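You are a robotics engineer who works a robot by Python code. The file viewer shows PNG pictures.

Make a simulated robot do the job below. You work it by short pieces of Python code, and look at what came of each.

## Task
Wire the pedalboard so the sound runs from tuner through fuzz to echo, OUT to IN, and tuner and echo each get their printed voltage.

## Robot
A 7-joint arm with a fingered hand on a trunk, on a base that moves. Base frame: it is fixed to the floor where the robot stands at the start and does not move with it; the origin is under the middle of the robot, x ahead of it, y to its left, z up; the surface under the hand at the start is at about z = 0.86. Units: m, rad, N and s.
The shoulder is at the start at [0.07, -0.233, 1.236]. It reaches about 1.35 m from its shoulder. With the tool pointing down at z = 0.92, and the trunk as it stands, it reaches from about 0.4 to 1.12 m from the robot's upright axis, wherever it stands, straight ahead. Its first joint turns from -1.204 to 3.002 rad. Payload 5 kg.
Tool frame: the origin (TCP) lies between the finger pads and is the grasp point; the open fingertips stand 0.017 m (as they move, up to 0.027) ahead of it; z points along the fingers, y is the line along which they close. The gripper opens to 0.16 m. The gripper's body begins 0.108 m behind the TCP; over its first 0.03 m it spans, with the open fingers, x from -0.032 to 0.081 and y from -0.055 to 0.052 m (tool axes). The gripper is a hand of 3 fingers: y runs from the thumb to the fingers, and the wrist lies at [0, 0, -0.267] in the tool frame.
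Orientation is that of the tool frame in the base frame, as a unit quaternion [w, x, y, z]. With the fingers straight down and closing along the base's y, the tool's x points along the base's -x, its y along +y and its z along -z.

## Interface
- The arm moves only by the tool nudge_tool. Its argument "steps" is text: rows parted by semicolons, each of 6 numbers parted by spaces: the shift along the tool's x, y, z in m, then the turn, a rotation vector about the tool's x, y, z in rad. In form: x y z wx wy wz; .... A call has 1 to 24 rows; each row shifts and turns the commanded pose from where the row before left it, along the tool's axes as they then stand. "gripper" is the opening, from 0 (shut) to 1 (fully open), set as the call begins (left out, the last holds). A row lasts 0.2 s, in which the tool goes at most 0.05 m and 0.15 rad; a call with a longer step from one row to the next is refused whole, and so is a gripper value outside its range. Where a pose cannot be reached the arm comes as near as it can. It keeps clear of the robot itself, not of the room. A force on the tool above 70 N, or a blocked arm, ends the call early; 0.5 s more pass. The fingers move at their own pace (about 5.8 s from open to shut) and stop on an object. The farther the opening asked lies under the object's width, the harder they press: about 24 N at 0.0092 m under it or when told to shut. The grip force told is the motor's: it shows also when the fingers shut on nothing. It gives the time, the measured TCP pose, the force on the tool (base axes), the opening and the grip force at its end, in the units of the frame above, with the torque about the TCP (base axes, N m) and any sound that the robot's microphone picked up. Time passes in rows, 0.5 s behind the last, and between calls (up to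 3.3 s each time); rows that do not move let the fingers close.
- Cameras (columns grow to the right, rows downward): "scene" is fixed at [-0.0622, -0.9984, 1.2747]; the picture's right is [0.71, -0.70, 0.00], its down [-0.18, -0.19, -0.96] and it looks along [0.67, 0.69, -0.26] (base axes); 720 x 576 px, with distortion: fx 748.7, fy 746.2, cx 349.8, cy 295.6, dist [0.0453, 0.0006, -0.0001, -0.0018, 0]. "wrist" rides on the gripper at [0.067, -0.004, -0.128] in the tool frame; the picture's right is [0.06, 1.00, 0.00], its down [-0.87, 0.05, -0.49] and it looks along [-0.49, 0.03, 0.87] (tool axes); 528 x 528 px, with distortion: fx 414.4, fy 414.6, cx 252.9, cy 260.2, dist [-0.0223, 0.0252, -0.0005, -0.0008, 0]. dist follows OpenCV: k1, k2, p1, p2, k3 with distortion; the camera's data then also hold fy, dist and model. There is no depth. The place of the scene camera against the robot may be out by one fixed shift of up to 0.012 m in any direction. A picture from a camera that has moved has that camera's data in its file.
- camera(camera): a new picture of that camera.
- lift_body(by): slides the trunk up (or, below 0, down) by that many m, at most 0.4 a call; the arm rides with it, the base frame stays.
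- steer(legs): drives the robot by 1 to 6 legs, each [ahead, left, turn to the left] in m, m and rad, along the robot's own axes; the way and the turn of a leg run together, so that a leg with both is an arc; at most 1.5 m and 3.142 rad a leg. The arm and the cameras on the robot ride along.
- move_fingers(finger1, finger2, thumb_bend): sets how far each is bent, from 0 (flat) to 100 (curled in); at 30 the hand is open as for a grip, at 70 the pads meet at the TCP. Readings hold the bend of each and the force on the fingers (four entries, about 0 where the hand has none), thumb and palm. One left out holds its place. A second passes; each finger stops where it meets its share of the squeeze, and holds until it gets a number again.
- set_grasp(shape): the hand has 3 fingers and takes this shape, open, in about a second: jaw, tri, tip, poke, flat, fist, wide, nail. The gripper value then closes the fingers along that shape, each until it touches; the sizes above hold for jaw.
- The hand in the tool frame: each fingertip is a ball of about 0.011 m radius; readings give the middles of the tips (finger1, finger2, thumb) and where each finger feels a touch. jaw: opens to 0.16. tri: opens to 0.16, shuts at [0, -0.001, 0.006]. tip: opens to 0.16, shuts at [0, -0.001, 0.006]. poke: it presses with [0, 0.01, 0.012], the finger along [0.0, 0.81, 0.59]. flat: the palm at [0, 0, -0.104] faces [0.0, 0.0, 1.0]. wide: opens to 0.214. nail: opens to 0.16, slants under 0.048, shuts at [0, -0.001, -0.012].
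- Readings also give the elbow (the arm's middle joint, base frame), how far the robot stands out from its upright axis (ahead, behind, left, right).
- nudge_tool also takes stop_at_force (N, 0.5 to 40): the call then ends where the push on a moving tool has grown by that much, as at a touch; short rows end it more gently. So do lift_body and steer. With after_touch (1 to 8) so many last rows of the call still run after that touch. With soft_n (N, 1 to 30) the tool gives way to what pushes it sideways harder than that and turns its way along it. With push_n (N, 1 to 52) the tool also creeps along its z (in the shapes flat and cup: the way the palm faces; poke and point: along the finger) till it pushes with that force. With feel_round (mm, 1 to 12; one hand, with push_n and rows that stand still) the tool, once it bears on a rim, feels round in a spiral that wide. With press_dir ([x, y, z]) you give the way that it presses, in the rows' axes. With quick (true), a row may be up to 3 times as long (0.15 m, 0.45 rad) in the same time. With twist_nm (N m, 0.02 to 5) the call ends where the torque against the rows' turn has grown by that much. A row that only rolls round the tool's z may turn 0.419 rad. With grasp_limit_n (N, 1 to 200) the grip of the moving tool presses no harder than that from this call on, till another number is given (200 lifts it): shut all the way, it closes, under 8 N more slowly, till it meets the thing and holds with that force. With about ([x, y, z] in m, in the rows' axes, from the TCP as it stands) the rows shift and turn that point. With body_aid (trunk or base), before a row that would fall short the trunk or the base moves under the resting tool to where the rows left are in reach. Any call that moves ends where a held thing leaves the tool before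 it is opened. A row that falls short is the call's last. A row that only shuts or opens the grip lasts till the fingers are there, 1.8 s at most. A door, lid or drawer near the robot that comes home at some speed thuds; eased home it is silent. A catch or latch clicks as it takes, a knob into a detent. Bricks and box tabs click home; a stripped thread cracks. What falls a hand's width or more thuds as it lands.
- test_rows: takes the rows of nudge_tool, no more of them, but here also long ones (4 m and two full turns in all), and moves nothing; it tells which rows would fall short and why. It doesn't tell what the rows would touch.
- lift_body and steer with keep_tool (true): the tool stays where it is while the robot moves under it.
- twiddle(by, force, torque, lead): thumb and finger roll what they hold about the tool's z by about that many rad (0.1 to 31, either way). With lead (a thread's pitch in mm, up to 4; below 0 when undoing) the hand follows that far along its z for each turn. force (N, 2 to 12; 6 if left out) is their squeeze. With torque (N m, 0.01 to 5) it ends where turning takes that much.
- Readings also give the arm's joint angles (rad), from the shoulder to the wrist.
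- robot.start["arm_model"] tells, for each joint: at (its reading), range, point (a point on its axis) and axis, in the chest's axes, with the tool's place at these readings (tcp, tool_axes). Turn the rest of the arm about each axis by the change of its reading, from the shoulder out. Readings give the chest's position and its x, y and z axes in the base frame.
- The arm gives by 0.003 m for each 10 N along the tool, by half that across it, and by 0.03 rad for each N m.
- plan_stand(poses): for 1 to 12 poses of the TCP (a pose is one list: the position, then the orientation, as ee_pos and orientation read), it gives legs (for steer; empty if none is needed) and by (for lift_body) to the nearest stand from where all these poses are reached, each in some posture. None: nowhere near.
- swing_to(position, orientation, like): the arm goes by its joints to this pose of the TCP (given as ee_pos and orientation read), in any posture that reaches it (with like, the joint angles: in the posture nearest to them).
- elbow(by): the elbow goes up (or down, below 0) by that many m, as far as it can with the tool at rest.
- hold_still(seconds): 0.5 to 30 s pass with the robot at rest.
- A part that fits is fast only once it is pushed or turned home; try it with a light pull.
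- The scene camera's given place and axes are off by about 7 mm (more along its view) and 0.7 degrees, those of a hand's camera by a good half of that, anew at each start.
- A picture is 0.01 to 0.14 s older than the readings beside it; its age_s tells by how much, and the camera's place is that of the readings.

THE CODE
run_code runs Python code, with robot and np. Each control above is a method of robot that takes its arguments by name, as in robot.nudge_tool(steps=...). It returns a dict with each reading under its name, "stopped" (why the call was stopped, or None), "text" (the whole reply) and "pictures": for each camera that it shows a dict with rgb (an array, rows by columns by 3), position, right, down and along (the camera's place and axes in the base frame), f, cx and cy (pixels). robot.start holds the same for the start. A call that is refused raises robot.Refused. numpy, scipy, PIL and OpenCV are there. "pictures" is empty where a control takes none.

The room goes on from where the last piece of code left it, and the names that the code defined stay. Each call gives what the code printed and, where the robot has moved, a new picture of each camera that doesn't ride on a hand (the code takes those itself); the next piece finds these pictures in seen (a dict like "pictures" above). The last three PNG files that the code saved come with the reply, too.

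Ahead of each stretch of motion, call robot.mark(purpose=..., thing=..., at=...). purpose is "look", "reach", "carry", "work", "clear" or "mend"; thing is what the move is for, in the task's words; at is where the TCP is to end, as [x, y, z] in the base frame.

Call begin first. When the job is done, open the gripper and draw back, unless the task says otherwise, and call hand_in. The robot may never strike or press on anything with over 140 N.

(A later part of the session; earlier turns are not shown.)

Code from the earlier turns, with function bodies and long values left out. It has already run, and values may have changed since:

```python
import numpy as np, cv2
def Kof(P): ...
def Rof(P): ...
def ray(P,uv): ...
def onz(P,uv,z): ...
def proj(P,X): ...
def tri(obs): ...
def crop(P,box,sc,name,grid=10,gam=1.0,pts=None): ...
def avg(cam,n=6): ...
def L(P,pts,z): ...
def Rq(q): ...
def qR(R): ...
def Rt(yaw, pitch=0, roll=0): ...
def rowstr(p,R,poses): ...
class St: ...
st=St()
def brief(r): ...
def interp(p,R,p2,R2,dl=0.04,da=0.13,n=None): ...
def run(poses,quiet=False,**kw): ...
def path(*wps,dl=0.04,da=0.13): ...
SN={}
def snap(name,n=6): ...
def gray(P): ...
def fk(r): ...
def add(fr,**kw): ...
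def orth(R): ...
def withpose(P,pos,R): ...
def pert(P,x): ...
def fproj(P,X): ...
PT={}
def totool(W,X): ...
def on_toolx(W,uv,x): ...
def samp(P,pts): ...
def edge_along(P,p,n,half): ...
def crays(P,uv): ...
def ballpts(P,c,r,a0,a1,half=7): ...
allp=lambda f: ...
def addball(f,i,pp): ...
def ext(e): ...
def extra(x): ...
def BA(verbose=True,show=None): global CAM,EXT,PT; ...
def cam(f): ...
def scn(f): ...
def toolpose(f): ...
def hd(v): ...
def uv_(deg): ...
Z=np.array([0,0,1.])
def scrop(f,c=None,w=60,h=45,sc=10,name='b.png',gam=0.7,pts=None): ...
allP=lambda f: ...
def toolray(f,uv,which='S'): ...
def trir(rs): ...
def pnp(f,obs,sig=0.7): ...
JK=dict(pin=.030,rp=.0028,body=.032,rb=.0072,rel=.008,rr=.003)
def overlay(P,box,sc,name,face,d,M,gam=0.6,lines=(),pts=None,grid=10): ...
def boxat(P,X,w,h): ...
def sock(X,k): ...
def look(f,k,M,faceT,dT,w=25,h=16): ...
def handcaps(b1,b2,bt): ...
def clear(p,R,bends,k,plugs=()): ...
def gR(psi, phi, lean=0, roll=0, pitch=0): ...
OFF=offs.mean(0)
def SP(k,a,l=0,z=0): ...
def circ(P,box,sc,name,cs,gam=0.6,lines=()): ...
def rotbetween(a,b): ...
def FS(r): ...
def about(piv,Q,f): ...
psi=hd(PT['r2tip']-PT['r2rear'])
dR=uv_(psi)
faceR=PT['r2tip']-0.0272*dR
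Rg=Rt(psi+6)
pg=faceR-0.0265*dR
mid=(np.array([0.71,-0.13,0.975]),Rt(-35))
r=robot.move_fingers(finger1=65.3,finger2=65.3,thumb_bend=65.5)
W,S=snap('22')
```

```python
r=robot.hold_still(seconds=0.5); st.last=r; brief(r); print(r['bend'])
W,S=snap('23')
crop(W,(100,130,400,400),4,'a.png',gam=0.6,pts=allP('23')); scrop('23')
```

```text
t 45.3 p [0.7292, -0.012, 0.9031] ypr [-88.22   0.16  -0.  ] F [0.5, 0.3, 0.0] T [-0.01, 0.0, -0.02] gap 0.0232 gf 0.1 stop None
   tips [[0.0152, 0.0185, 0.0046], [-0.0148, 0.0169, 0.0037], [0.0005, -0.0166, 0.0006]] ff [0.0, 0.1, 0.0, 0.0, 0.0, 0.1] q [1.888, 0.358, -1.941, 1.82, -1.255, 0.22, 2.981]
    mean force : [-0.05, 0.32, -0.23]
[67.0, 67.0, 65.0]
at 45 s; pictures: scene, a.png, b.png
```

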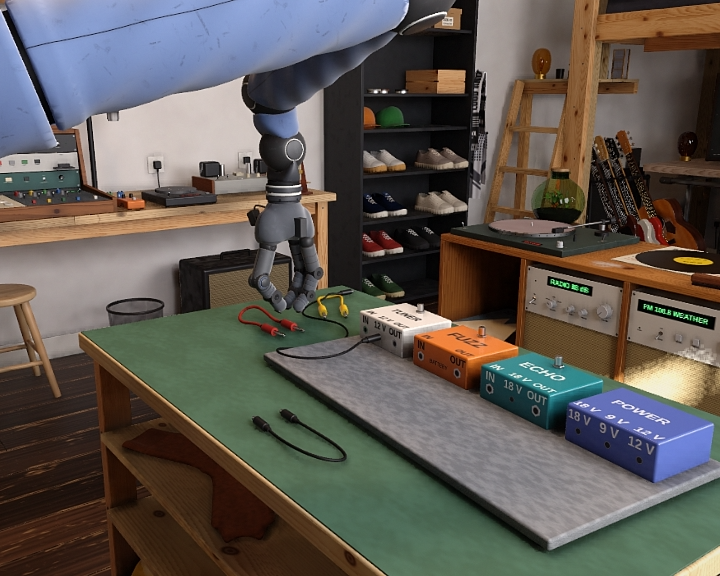

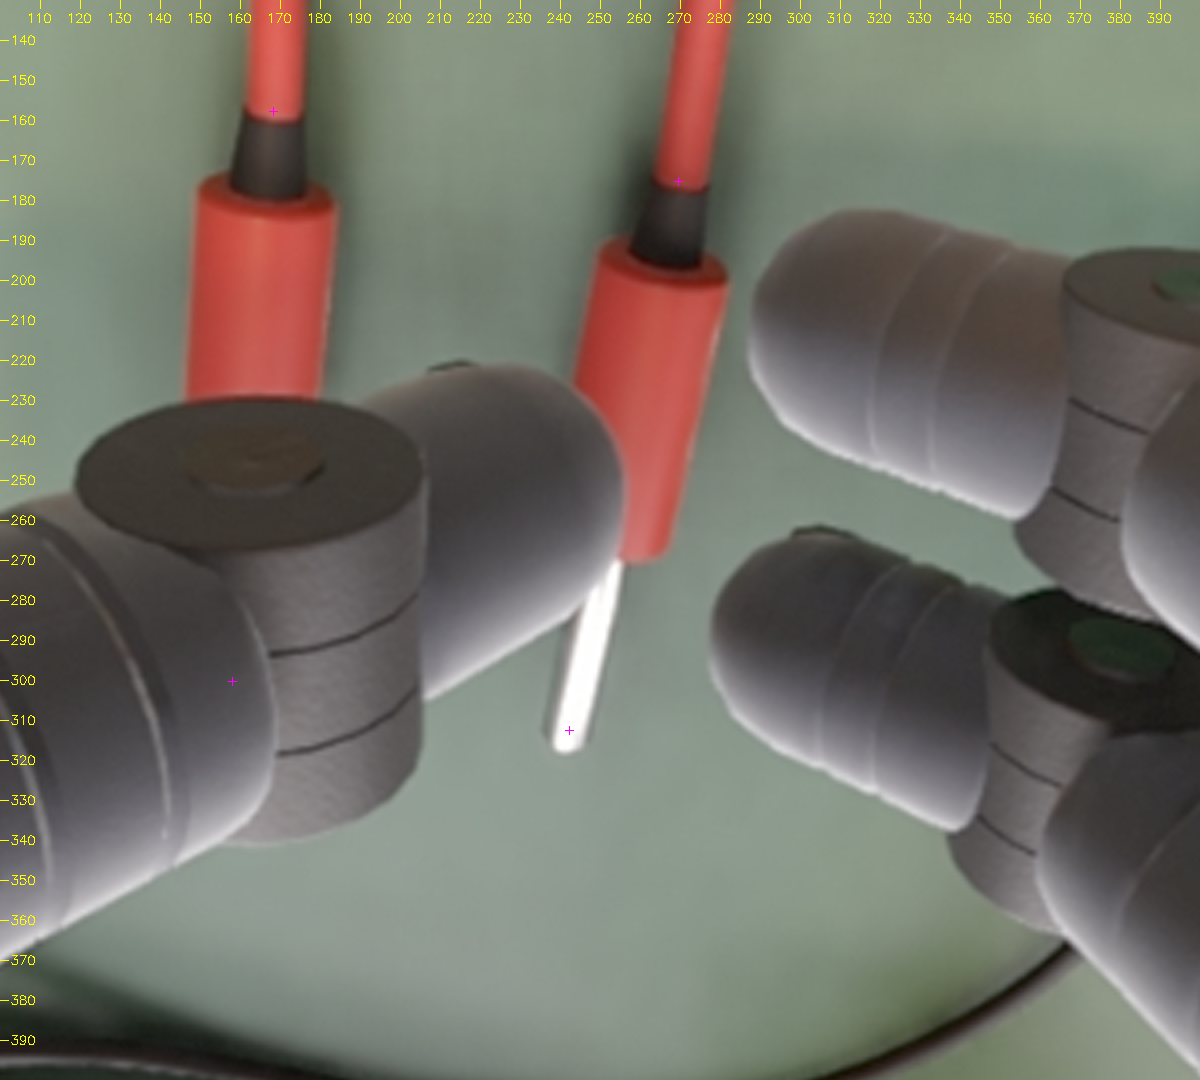

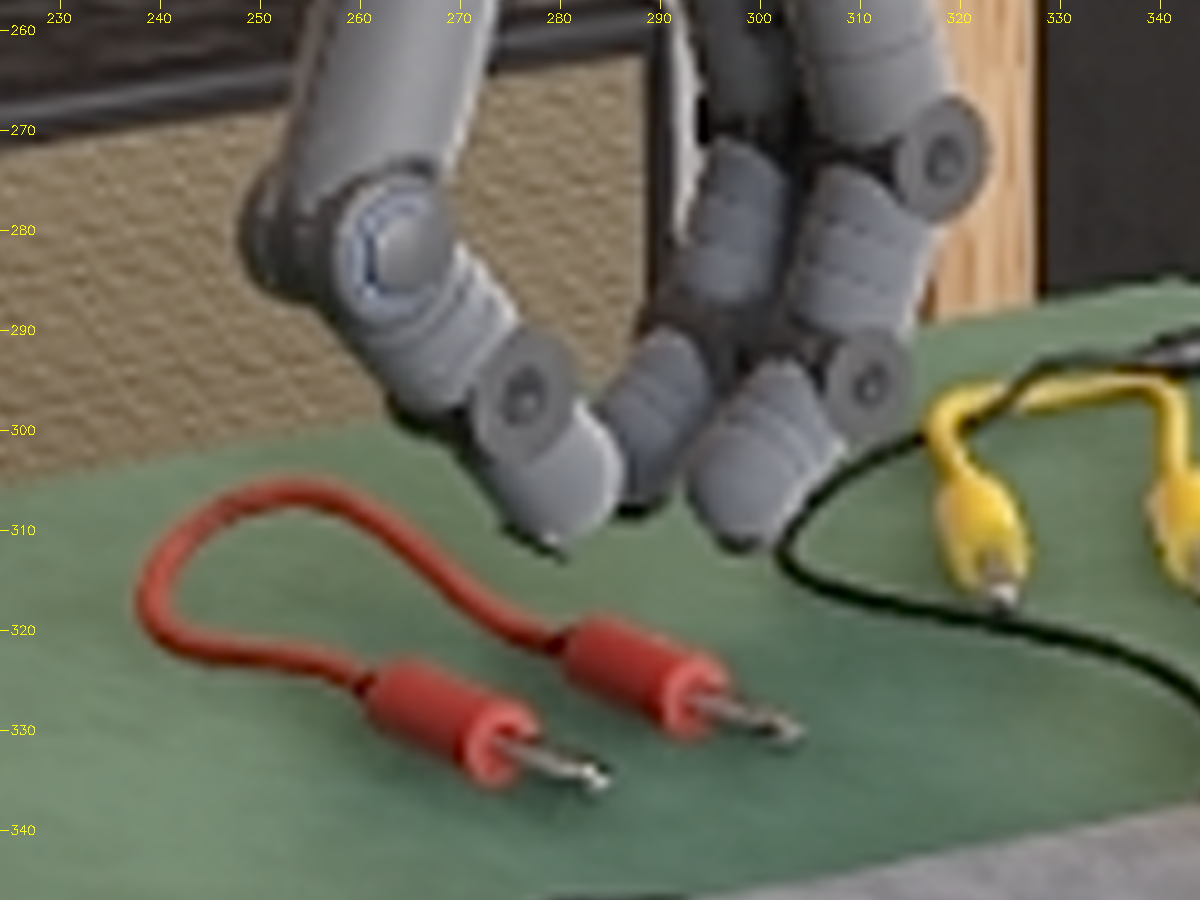

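```python
pnp('23',dict(r2tip=(242.2,312.7),r2rear=(270.2,175),r1rear=(168.8,158.3)))
tp,tR=toolpose('23'); print(tp-st.p, tR.T@(faceR-0.0265*dR-tp), hd(-tR[:,0])-psi)
dl=faceR-0.0265*dR-tp;dl[2]=0; dl+=tR@np.array([0,0.0005,0])
ZT=0.8595
h=tp[2]-ZT-0.0185;print(h)
p1=st.p+dl
r=run(path((p1-0.005*Z,None,0.003),(p1-(h-0.003)*Z,None,0.005),(p1-(h+0.004)*Z,None,0.0008)),stop_at_force=2.0)
W,S=snap('24')
crop(W,(100,130,400,400),4,'a.png',gam=0.6,pts=allP('24')); scrop('24')
```

```text
pnp [-0.0002 -0.      0.      0.0002  0.0001 -0.0003] [[0.4, -0.1], [-0.2, 0.4], [-0.1, -0.4]]
[ 0.0014 -0.0023 -0.0013] [ 0.0036 -0.0004  0.0353] 6.090810020412988
0.024320555313061282
t 48.1 p [0.7289, -0.0087, 0.8796] ypr [-88.22   0.16  -0.  ] F [0.2, 0.0, -0.2] T [-0.03, -0.03, 0.02] gap 0.0299 gf 0.1 stop stopped in row 12: the force on the tool changed by as much as was asked; the commanded pose now lies on the row's line, as far along as the tool got
   tips [[0.0152, 0.02, 0.0053], [-0.0143, 0.0209, 0.0057], [-0.0001, -0.0222, 0.0044]] ff [0.1, 0.1, 0.1, 0.0, 0.1, 0.0] q [1.861, 0.346, -1.96, 1.813, -1.232, 0.192, 2.985]
    joints allow a turn about the tool's z of : [0.0, -6.109]
    stopped in row 12 : the force on the tool changed by as much as was asked; the commanded pose now lies on the row's line, as far along as the tool got
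at 48 s; pictures: scene, a.png, b.png
```

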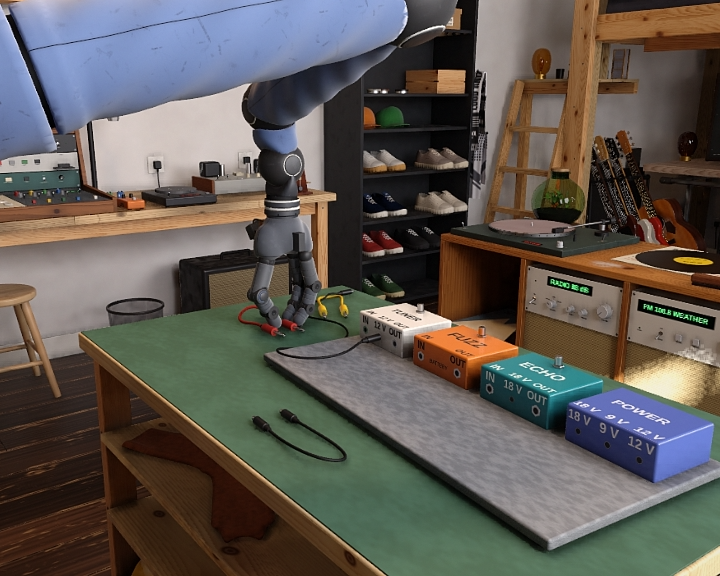

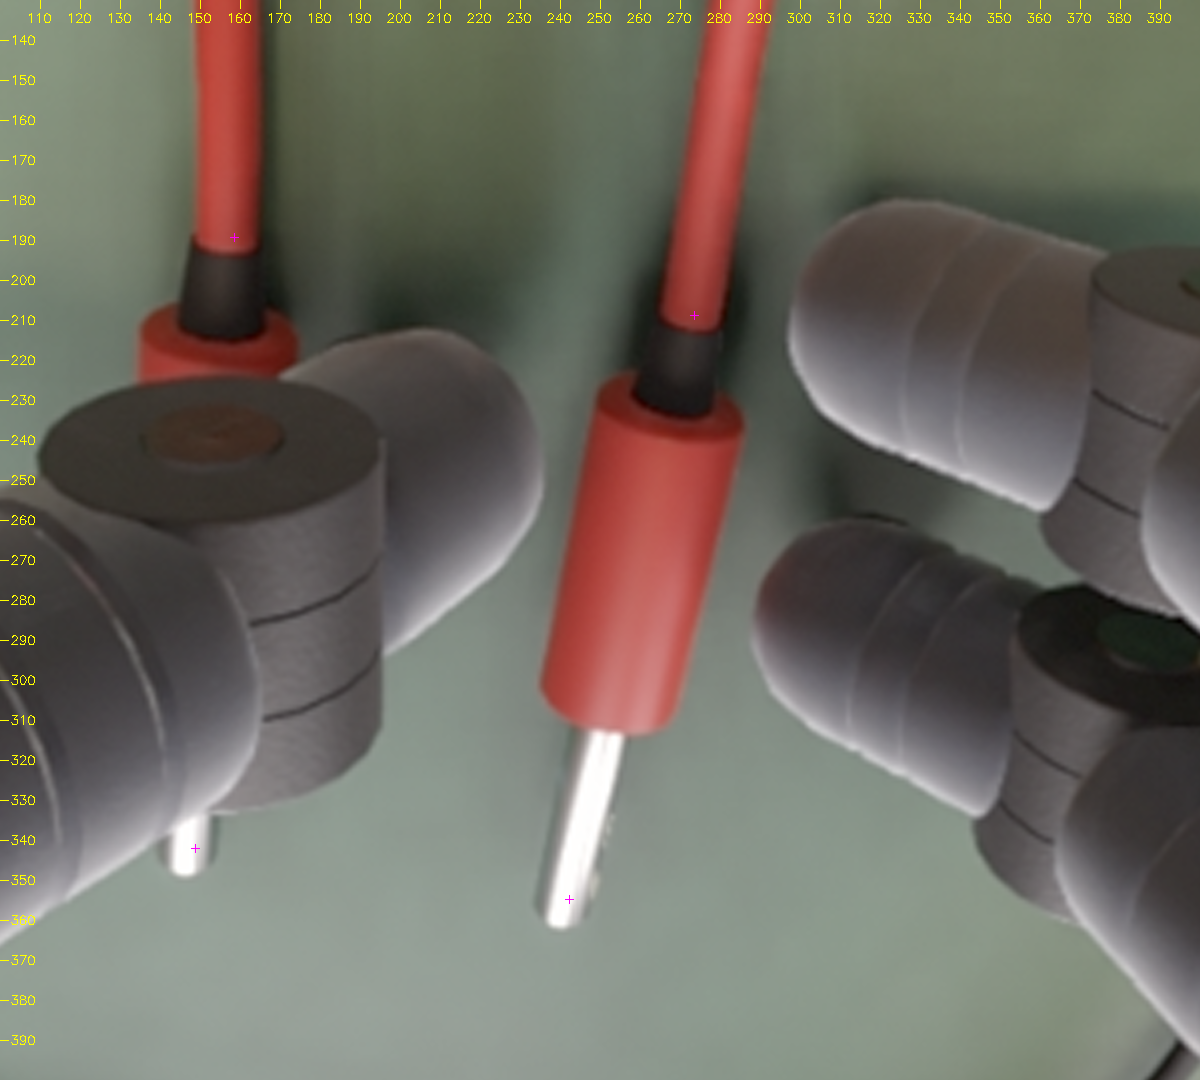

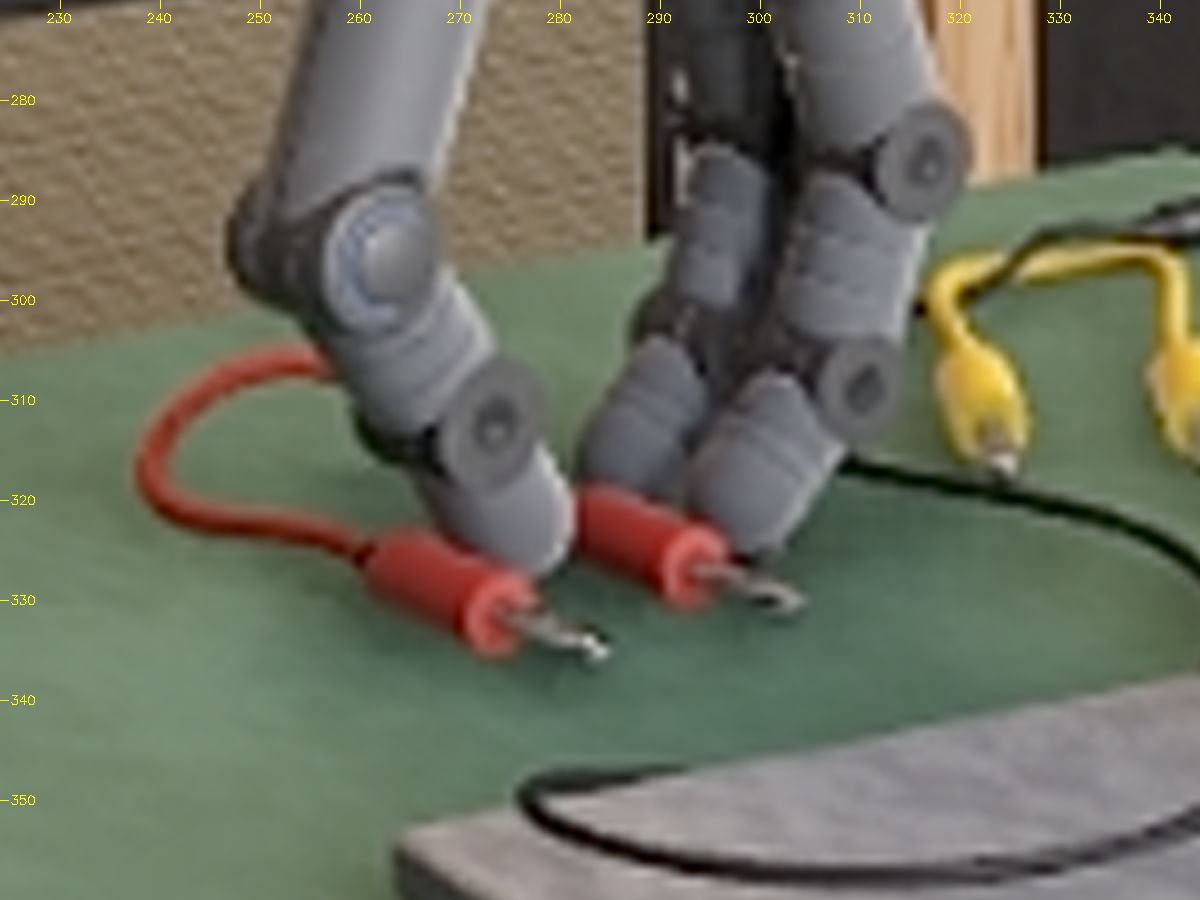

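```python
r=run(path((st.p-0.0008*Z,None)),quiet=True);print(r['wrist_force'])
r=robot.move_fingers(finger1=70.5,finger2=70,thumb_bend=70); st.last=r; brief(r); print(r['bend'])
W,S=snap('25')
crop(W,(100,130,400,400),4,'a.png',gam=0.6); scrop('25')
```

```text
[0.4, 0.3, 1.1]
t 49.8 p [0.7296, -0.0071, 0.8807] ypr [-88.22  -0.     0.  ] F [0.9, 0.2, 7.1] T [0.0, -0.05, -0.01] gap 0.0186 gf 5.6 stop None
   tips [[0.0157, 0.0153, 0.0083], [-0.0154, 0.0073, 0.005], [-0.0007, -0.0139, 0.0029]] ff [2.3, 5.0, 0.0, 0.0, 4.7, 0.0] q [1.862, 0.344, -1.958, 1.81, -1.232, 0.194, 2.985]
    mean force : [-0.61, -0.48, 5.23]
    touch : [[0.0161, 0.0129, 0.0202], [-0.013, 0.0008, 0.0102], [-0.0033, -0.0071, 0.0092]]
[67.0, 71.0, 67.0]
at 50 s; pictures: scene, a.png, b.png
```

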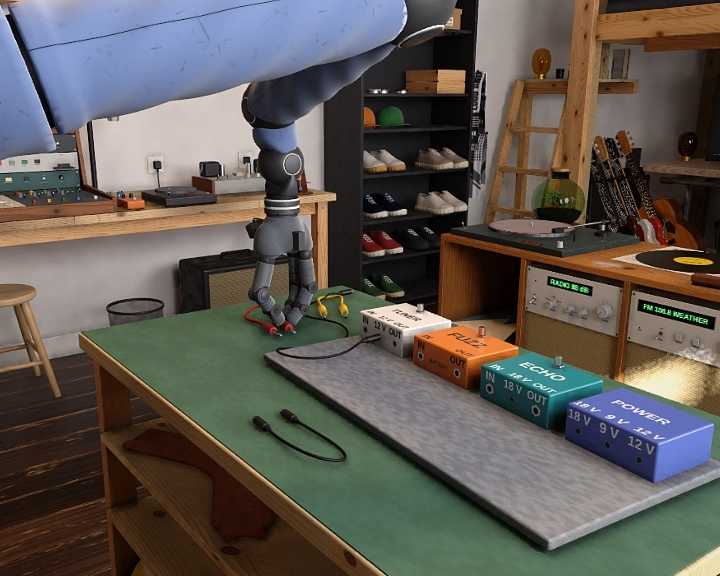

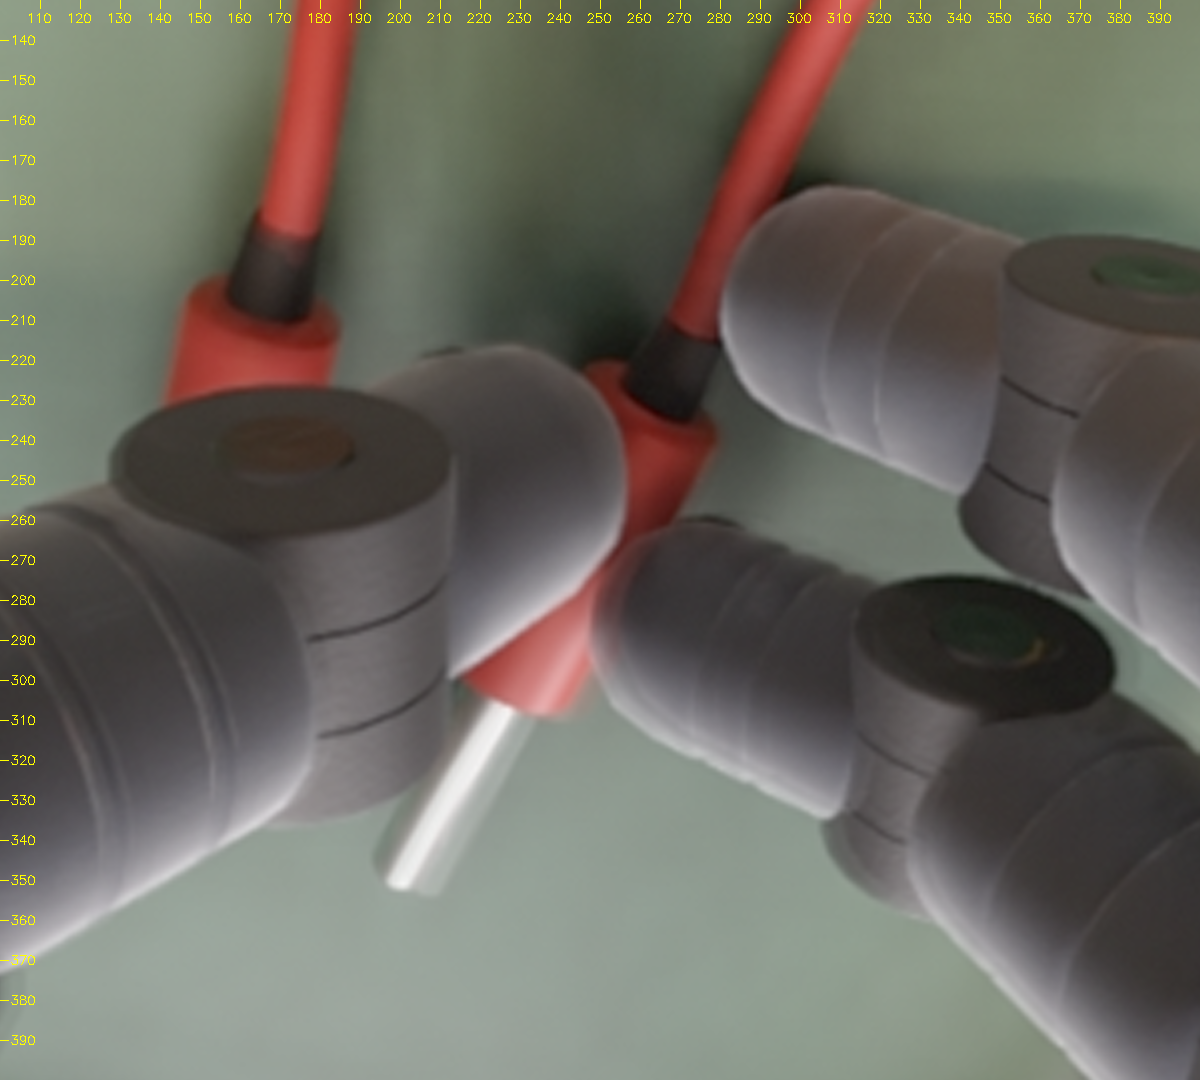

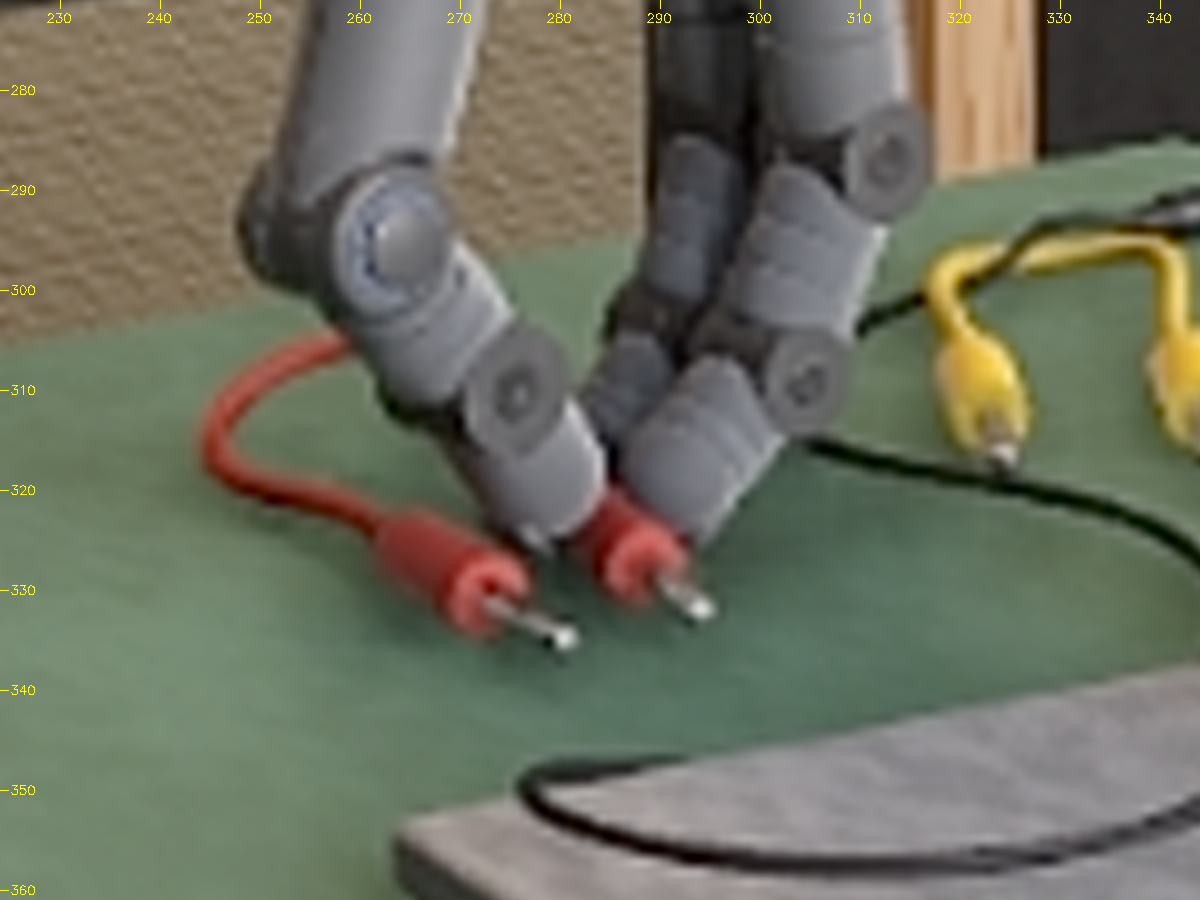

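```python
robot.mark(purpose='mend',thing='plug of the red patch lead, better grip',at=st.p.tolist())
r=run(path((st.p+0.002*Z,None)),quiet=True)
r=robot.move_fingers(finger1=62,finger2=66,thumb_bend=66); st.last=r; brief(r); print(r['bend'])
def snap(name,n=5):
    Ps=[robot.camera(camera='wrist')['pictures']['wrist'] for i in range(n)]
    ref=Ps[-1]['rgb'].astype(np.float32); bl=lambda a:cv2.GaussianBlur(a,(0,0),2)
    good=[p['rgb'].astype(np.float32) for p in Ps if np.percentile(np.abs(bl(p['rgb'].astype(np.float32))-bl(ref)),99.9)<14]
    W=dict(Ps[-1]);W['rgb']=np.mean(good,0)
    if len(good)<n: print('frames used',len(good))
    S=avg('scene',2)
    W['tp']=np.array(st.last['ee_pos']); W['tR']=Rq(st.last['orientation']); W['tips']=np.array(st.last['fingertips'])
    SN[name]=(W,S); return W,S
W,S=snap('26')
crop(W,(100,130,400,400),4,'a.png',gam=0.6); scrop('26')
```

```text
t 51.9 p [0.7291, -0.0066, 0.8805] ypr [-88.22   0.16  -0.  ] F [0.7, 1.2, 1.1] T [0.01, -0.03, -0.02] gap 0.0218 gf 1.2 stop None
   tips [[0.014, 0.0243, 0.0084], [-0.0153, 0.0203, 0.0071], [0.0004, -0.0101, 0.0058]] ff [1.2, 0.7, 0.0, 0.0, 0.4, 0.1] q [1.862, 0.344, -1.958, 1.812, -1.234, 0.195, 2.985]
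    mean force : [-0.96, -0.1, 2.44]
    touch : [[0.0173, 0.0233, 0.0209], [-0.0136, 0.0107, 0.0104], None]
[63.0, 65.0, 70.0]
frames used 4
at 52 s; pictures: scene, a.png, b.png
```

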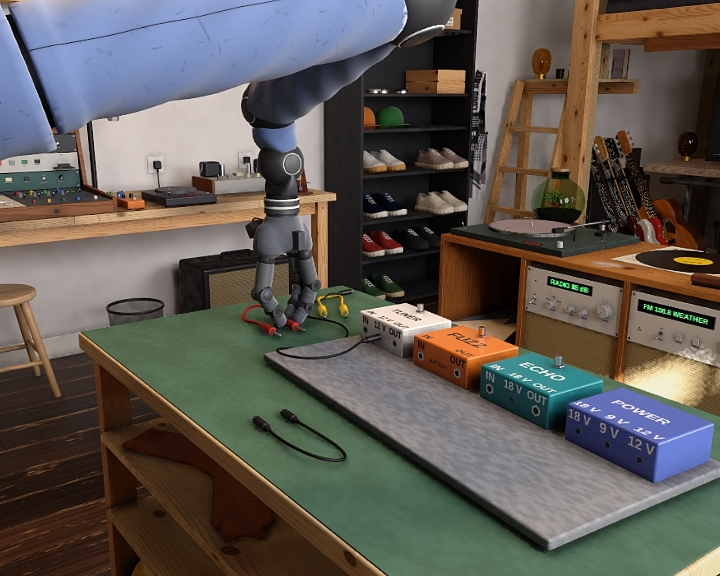

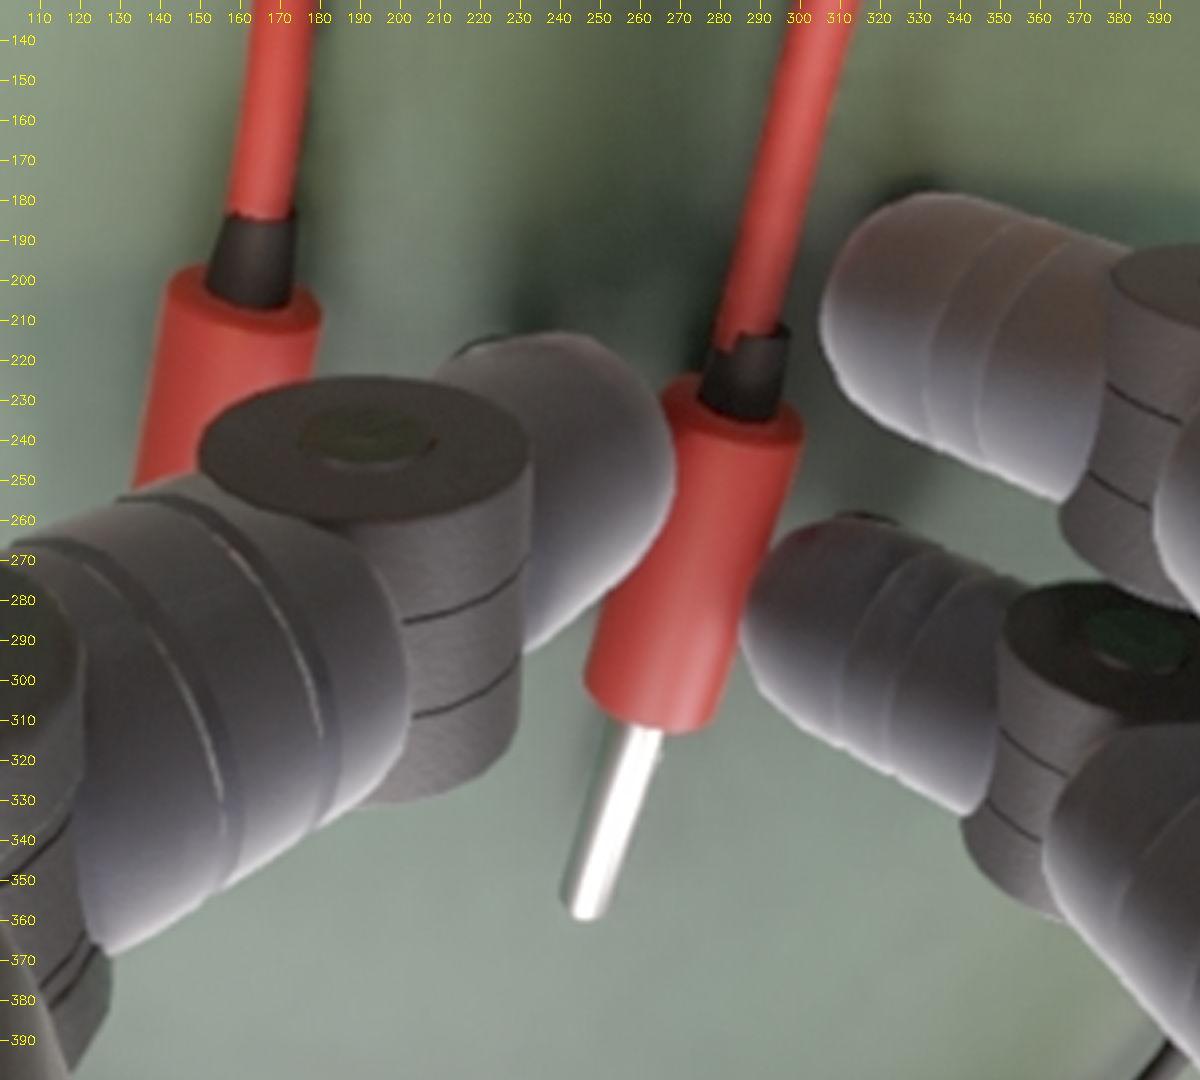

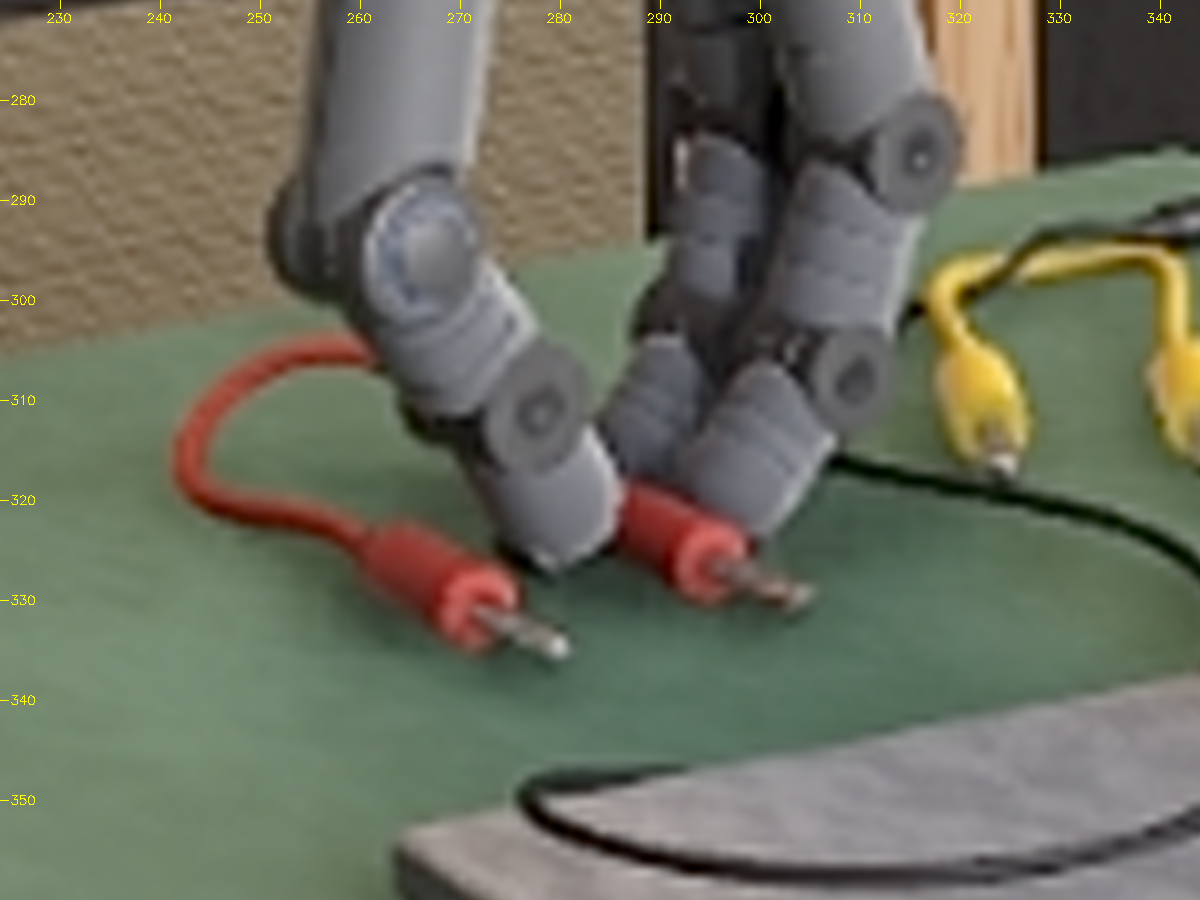

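```python
def plugon(f,tipuv,rearuv,M,zs):
    C=cam(f);t=onz(C,tipuv,zs+M['rb']);b=onz(C,rearuv,zs+M['rb']);d=(t-b)/np.linalg.norm(t-b)
    face=0.5*((t-(M['pin']-M['rp'])*d)+(b+(M['body']+M['rel'])*d));print('len',round(np.linalg.norm(t-b)*1000,1),'of',round((M['pin']-M['rp']+M['body']+M['rel'])*1000,1),'heading',round(hd(d),1),'face',face)
    return face,d
face,d=plugon('26',(247,353.5),(287.5,212),JK,ZT)
tp,tR=toolpose('26');print(tp-st.p,tp-SN['26'][0]['tp'],tp[2]-ZT)
CG=np.array([-0.0075,0.0,0.0105])
R=gR(hd(d),28,0,4);p=face-0.0235*d-R@CG;p=p+(st.p-tp);p[2]=st.p[2]+0.0035
r=run(path((st.p+0.003*Z,None,0.0015),(p,R),(p-0.008*Z,R,0.0008),da=0.09),stop_at_force=3.0)
W,S=snap('27')
tp,tR=toolpose('27');dT=R.T@d
overlay(cam('27'),(100,130,400,400),4,'a.png',tp+tR@(CG+0.0235*dT+np.array([0,0,0.002])),tR@dT,JK); scrop('27')
```

```text
len 67.4 of 67.2 heading -97.1 face [ 0.7306 -0.0353  0.8667]
[ 0.      0.0016 -0.0012] [-0.0002 -0.0005 -0.0009] 0.020142174459473527
t 55.4 p [0.7303, -0.0047, 0.8807] ypr [-69.35   1.88   3.53] F [0.3, 0.3, 3.6] T [0.0, 0.05, -0.03] gap 0.0328 gf 1.1 stop stopped in row 14: the force on the tool changed by as much as was asked; the commanded pose now lies on the row's line, as far along as the tool got
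   tips [[0.0148, 0.026, 0.007], [-0.0148, 0.0189, 0.0061], [0.0001, -0.0198, 0.0058]] ff [0.0, 0.0, 0.0, 0.0, 3.3, 0.1] q [1.89, 0.337, -1.988, 1.855, -1.197, 0.131, 2.702]
    touch : [None, None, [0.0062, -0.0217, 0.0195]]
    joints allow a turn about the tool's z of : [0.349, -5.934]
    stopped in row 14 : the force on the tool changed by as much as was asked; the commanded pose now lies on the row's line, as far along as the tool got
at 55 s; pictures: scene, a.png, b.png
```

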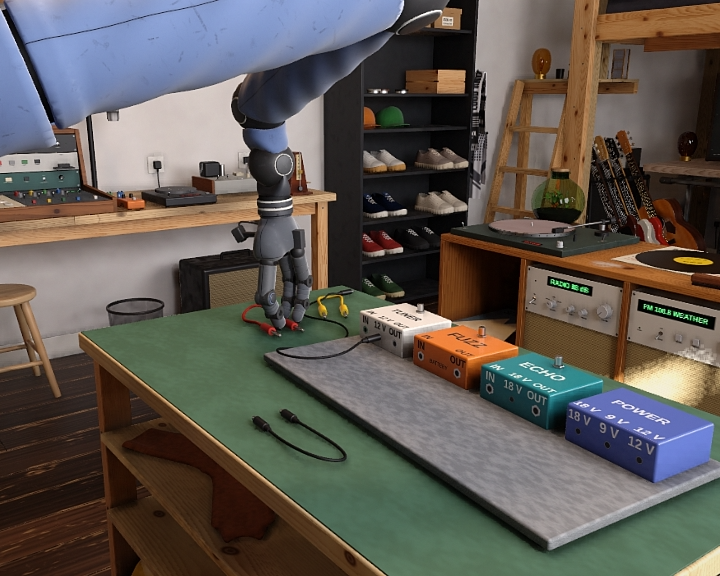

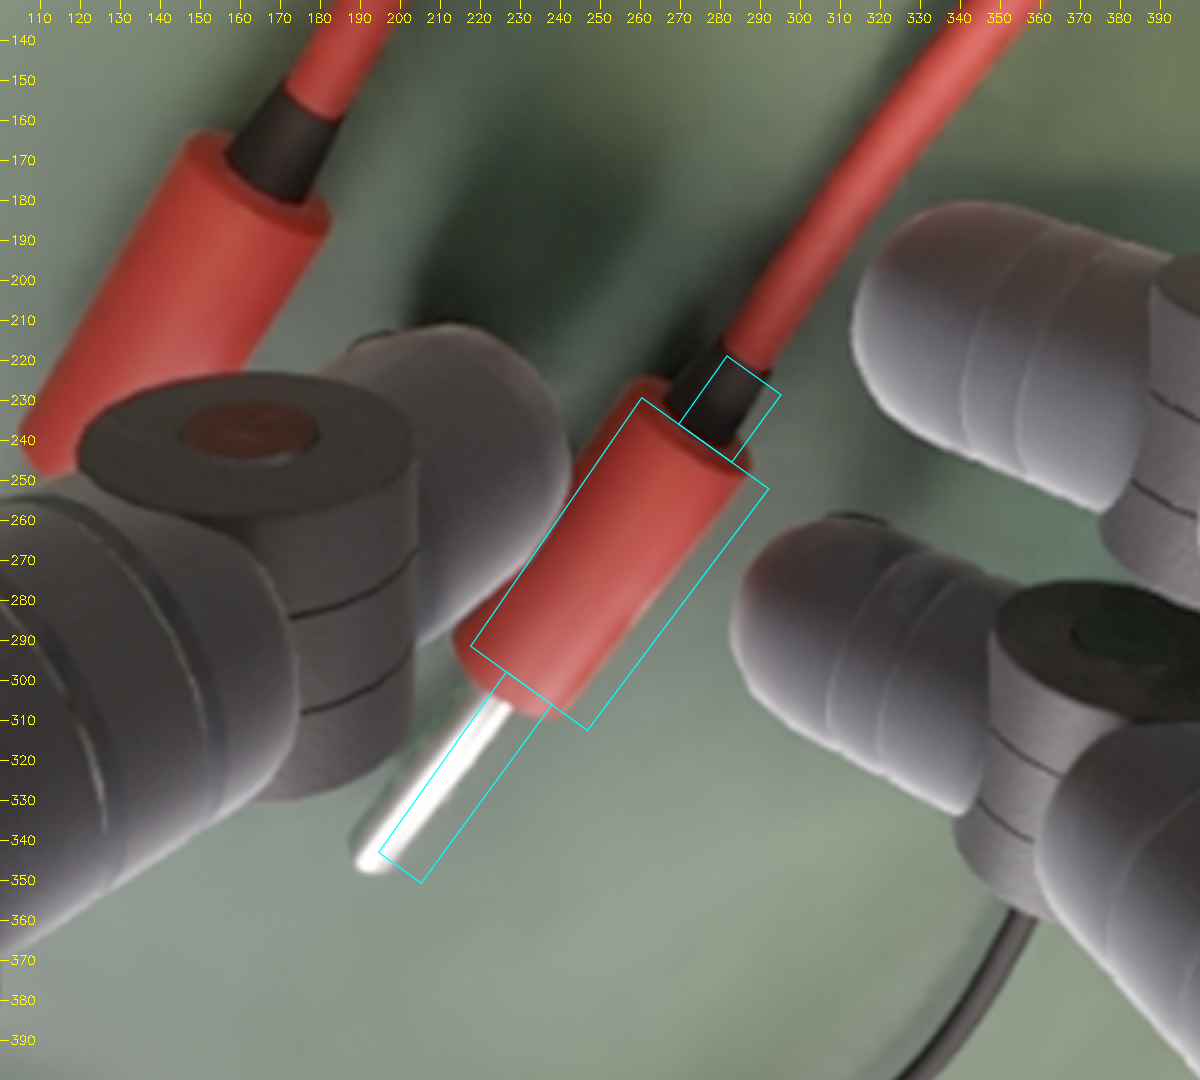

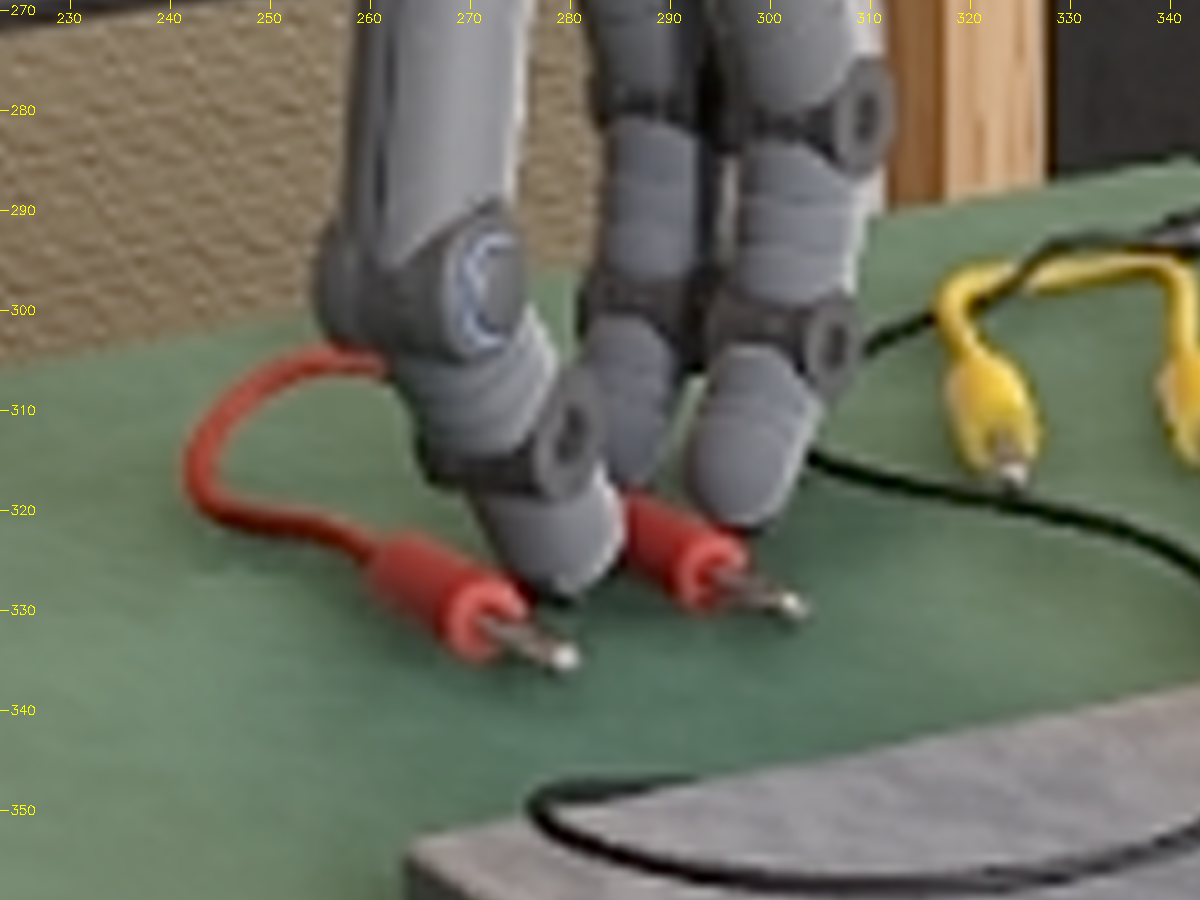

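```python
r=run(path((st.p-0.0015*Z,None)),quiet=True);print(r['wrist_force'])
r=robot.move_fingers(finger2=76,thumb_bend=73.5); st.last=r; brief(r); print(r['bend'])
r=run([(st.p,st.R)]*3,push_n=5)
W,S=snap('28')
tp,tR=toolpose('28')
overlay(cam('28'),(100,130,400,400),4,'a.png',tp+tR@(CG+0.0235*dT+np.array([0,0,0.002])),tR@dT,JK); scrop('28')
```

```text
[-0.2, -1.3, 5.4]
t 57.1 p [0.7294, -0.0038, 0.8801] ypr [-69.28   1.95   3.43] F [-2.1, -1.6, 5.8] T [-0.05, 0.01, 0.03] gap 0.0253 gf 11.9 stop None
   tips [[0.0148, 0.026, 0.007], [-0.0147, 0.0098, 0.0039], [-0.0002, -0.0105, 0.0055]] ff [0.1, 10.1, 0.0, 0.0, 13.1, 0.0] q [1.888, 0.335, -1.99, 1.855, -1.199, 0.127, 2.704]
    mean force : [-1.9, -1.64, 5.58]
    touch : [None, [-0.0105, 0.0062, 0.0139], [-0.0032, -0.0045, 0.0088]]
[62.0, 71.0, 70.0]
t 57.9 p [0.7293, -0.0038, 0.8802] ypr [-69.28   1.95   3.43] F [-0.5, -1.1, 4.2] T [-0.03, 0.02, -0.04] gap 0.0253 gf 12.1 stop None
   tips [[0.0148, 0.026, 0.007], [-0.0147, 0.0098, 0.0039], [-0.0002, -0.0105, 0.0055]] ff [0.0, 10.3, 0.0, 0.0, 13.5, 0.0] q [1.888, 0.335, -1.99, 1.855, -1.199, 0.127, 2.704]
    mean force : [-2.12, -1.33, 4.9]
    touch : [None, [-0.0096, 0.0068, 0.0138], [-0.0035, -0.0041, 0.0096]]
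    joints allow a turn about the tool's z of : [0.349, -5.934]
frames used 4
at 58 s; pictures: scene, a.png, b.png
```

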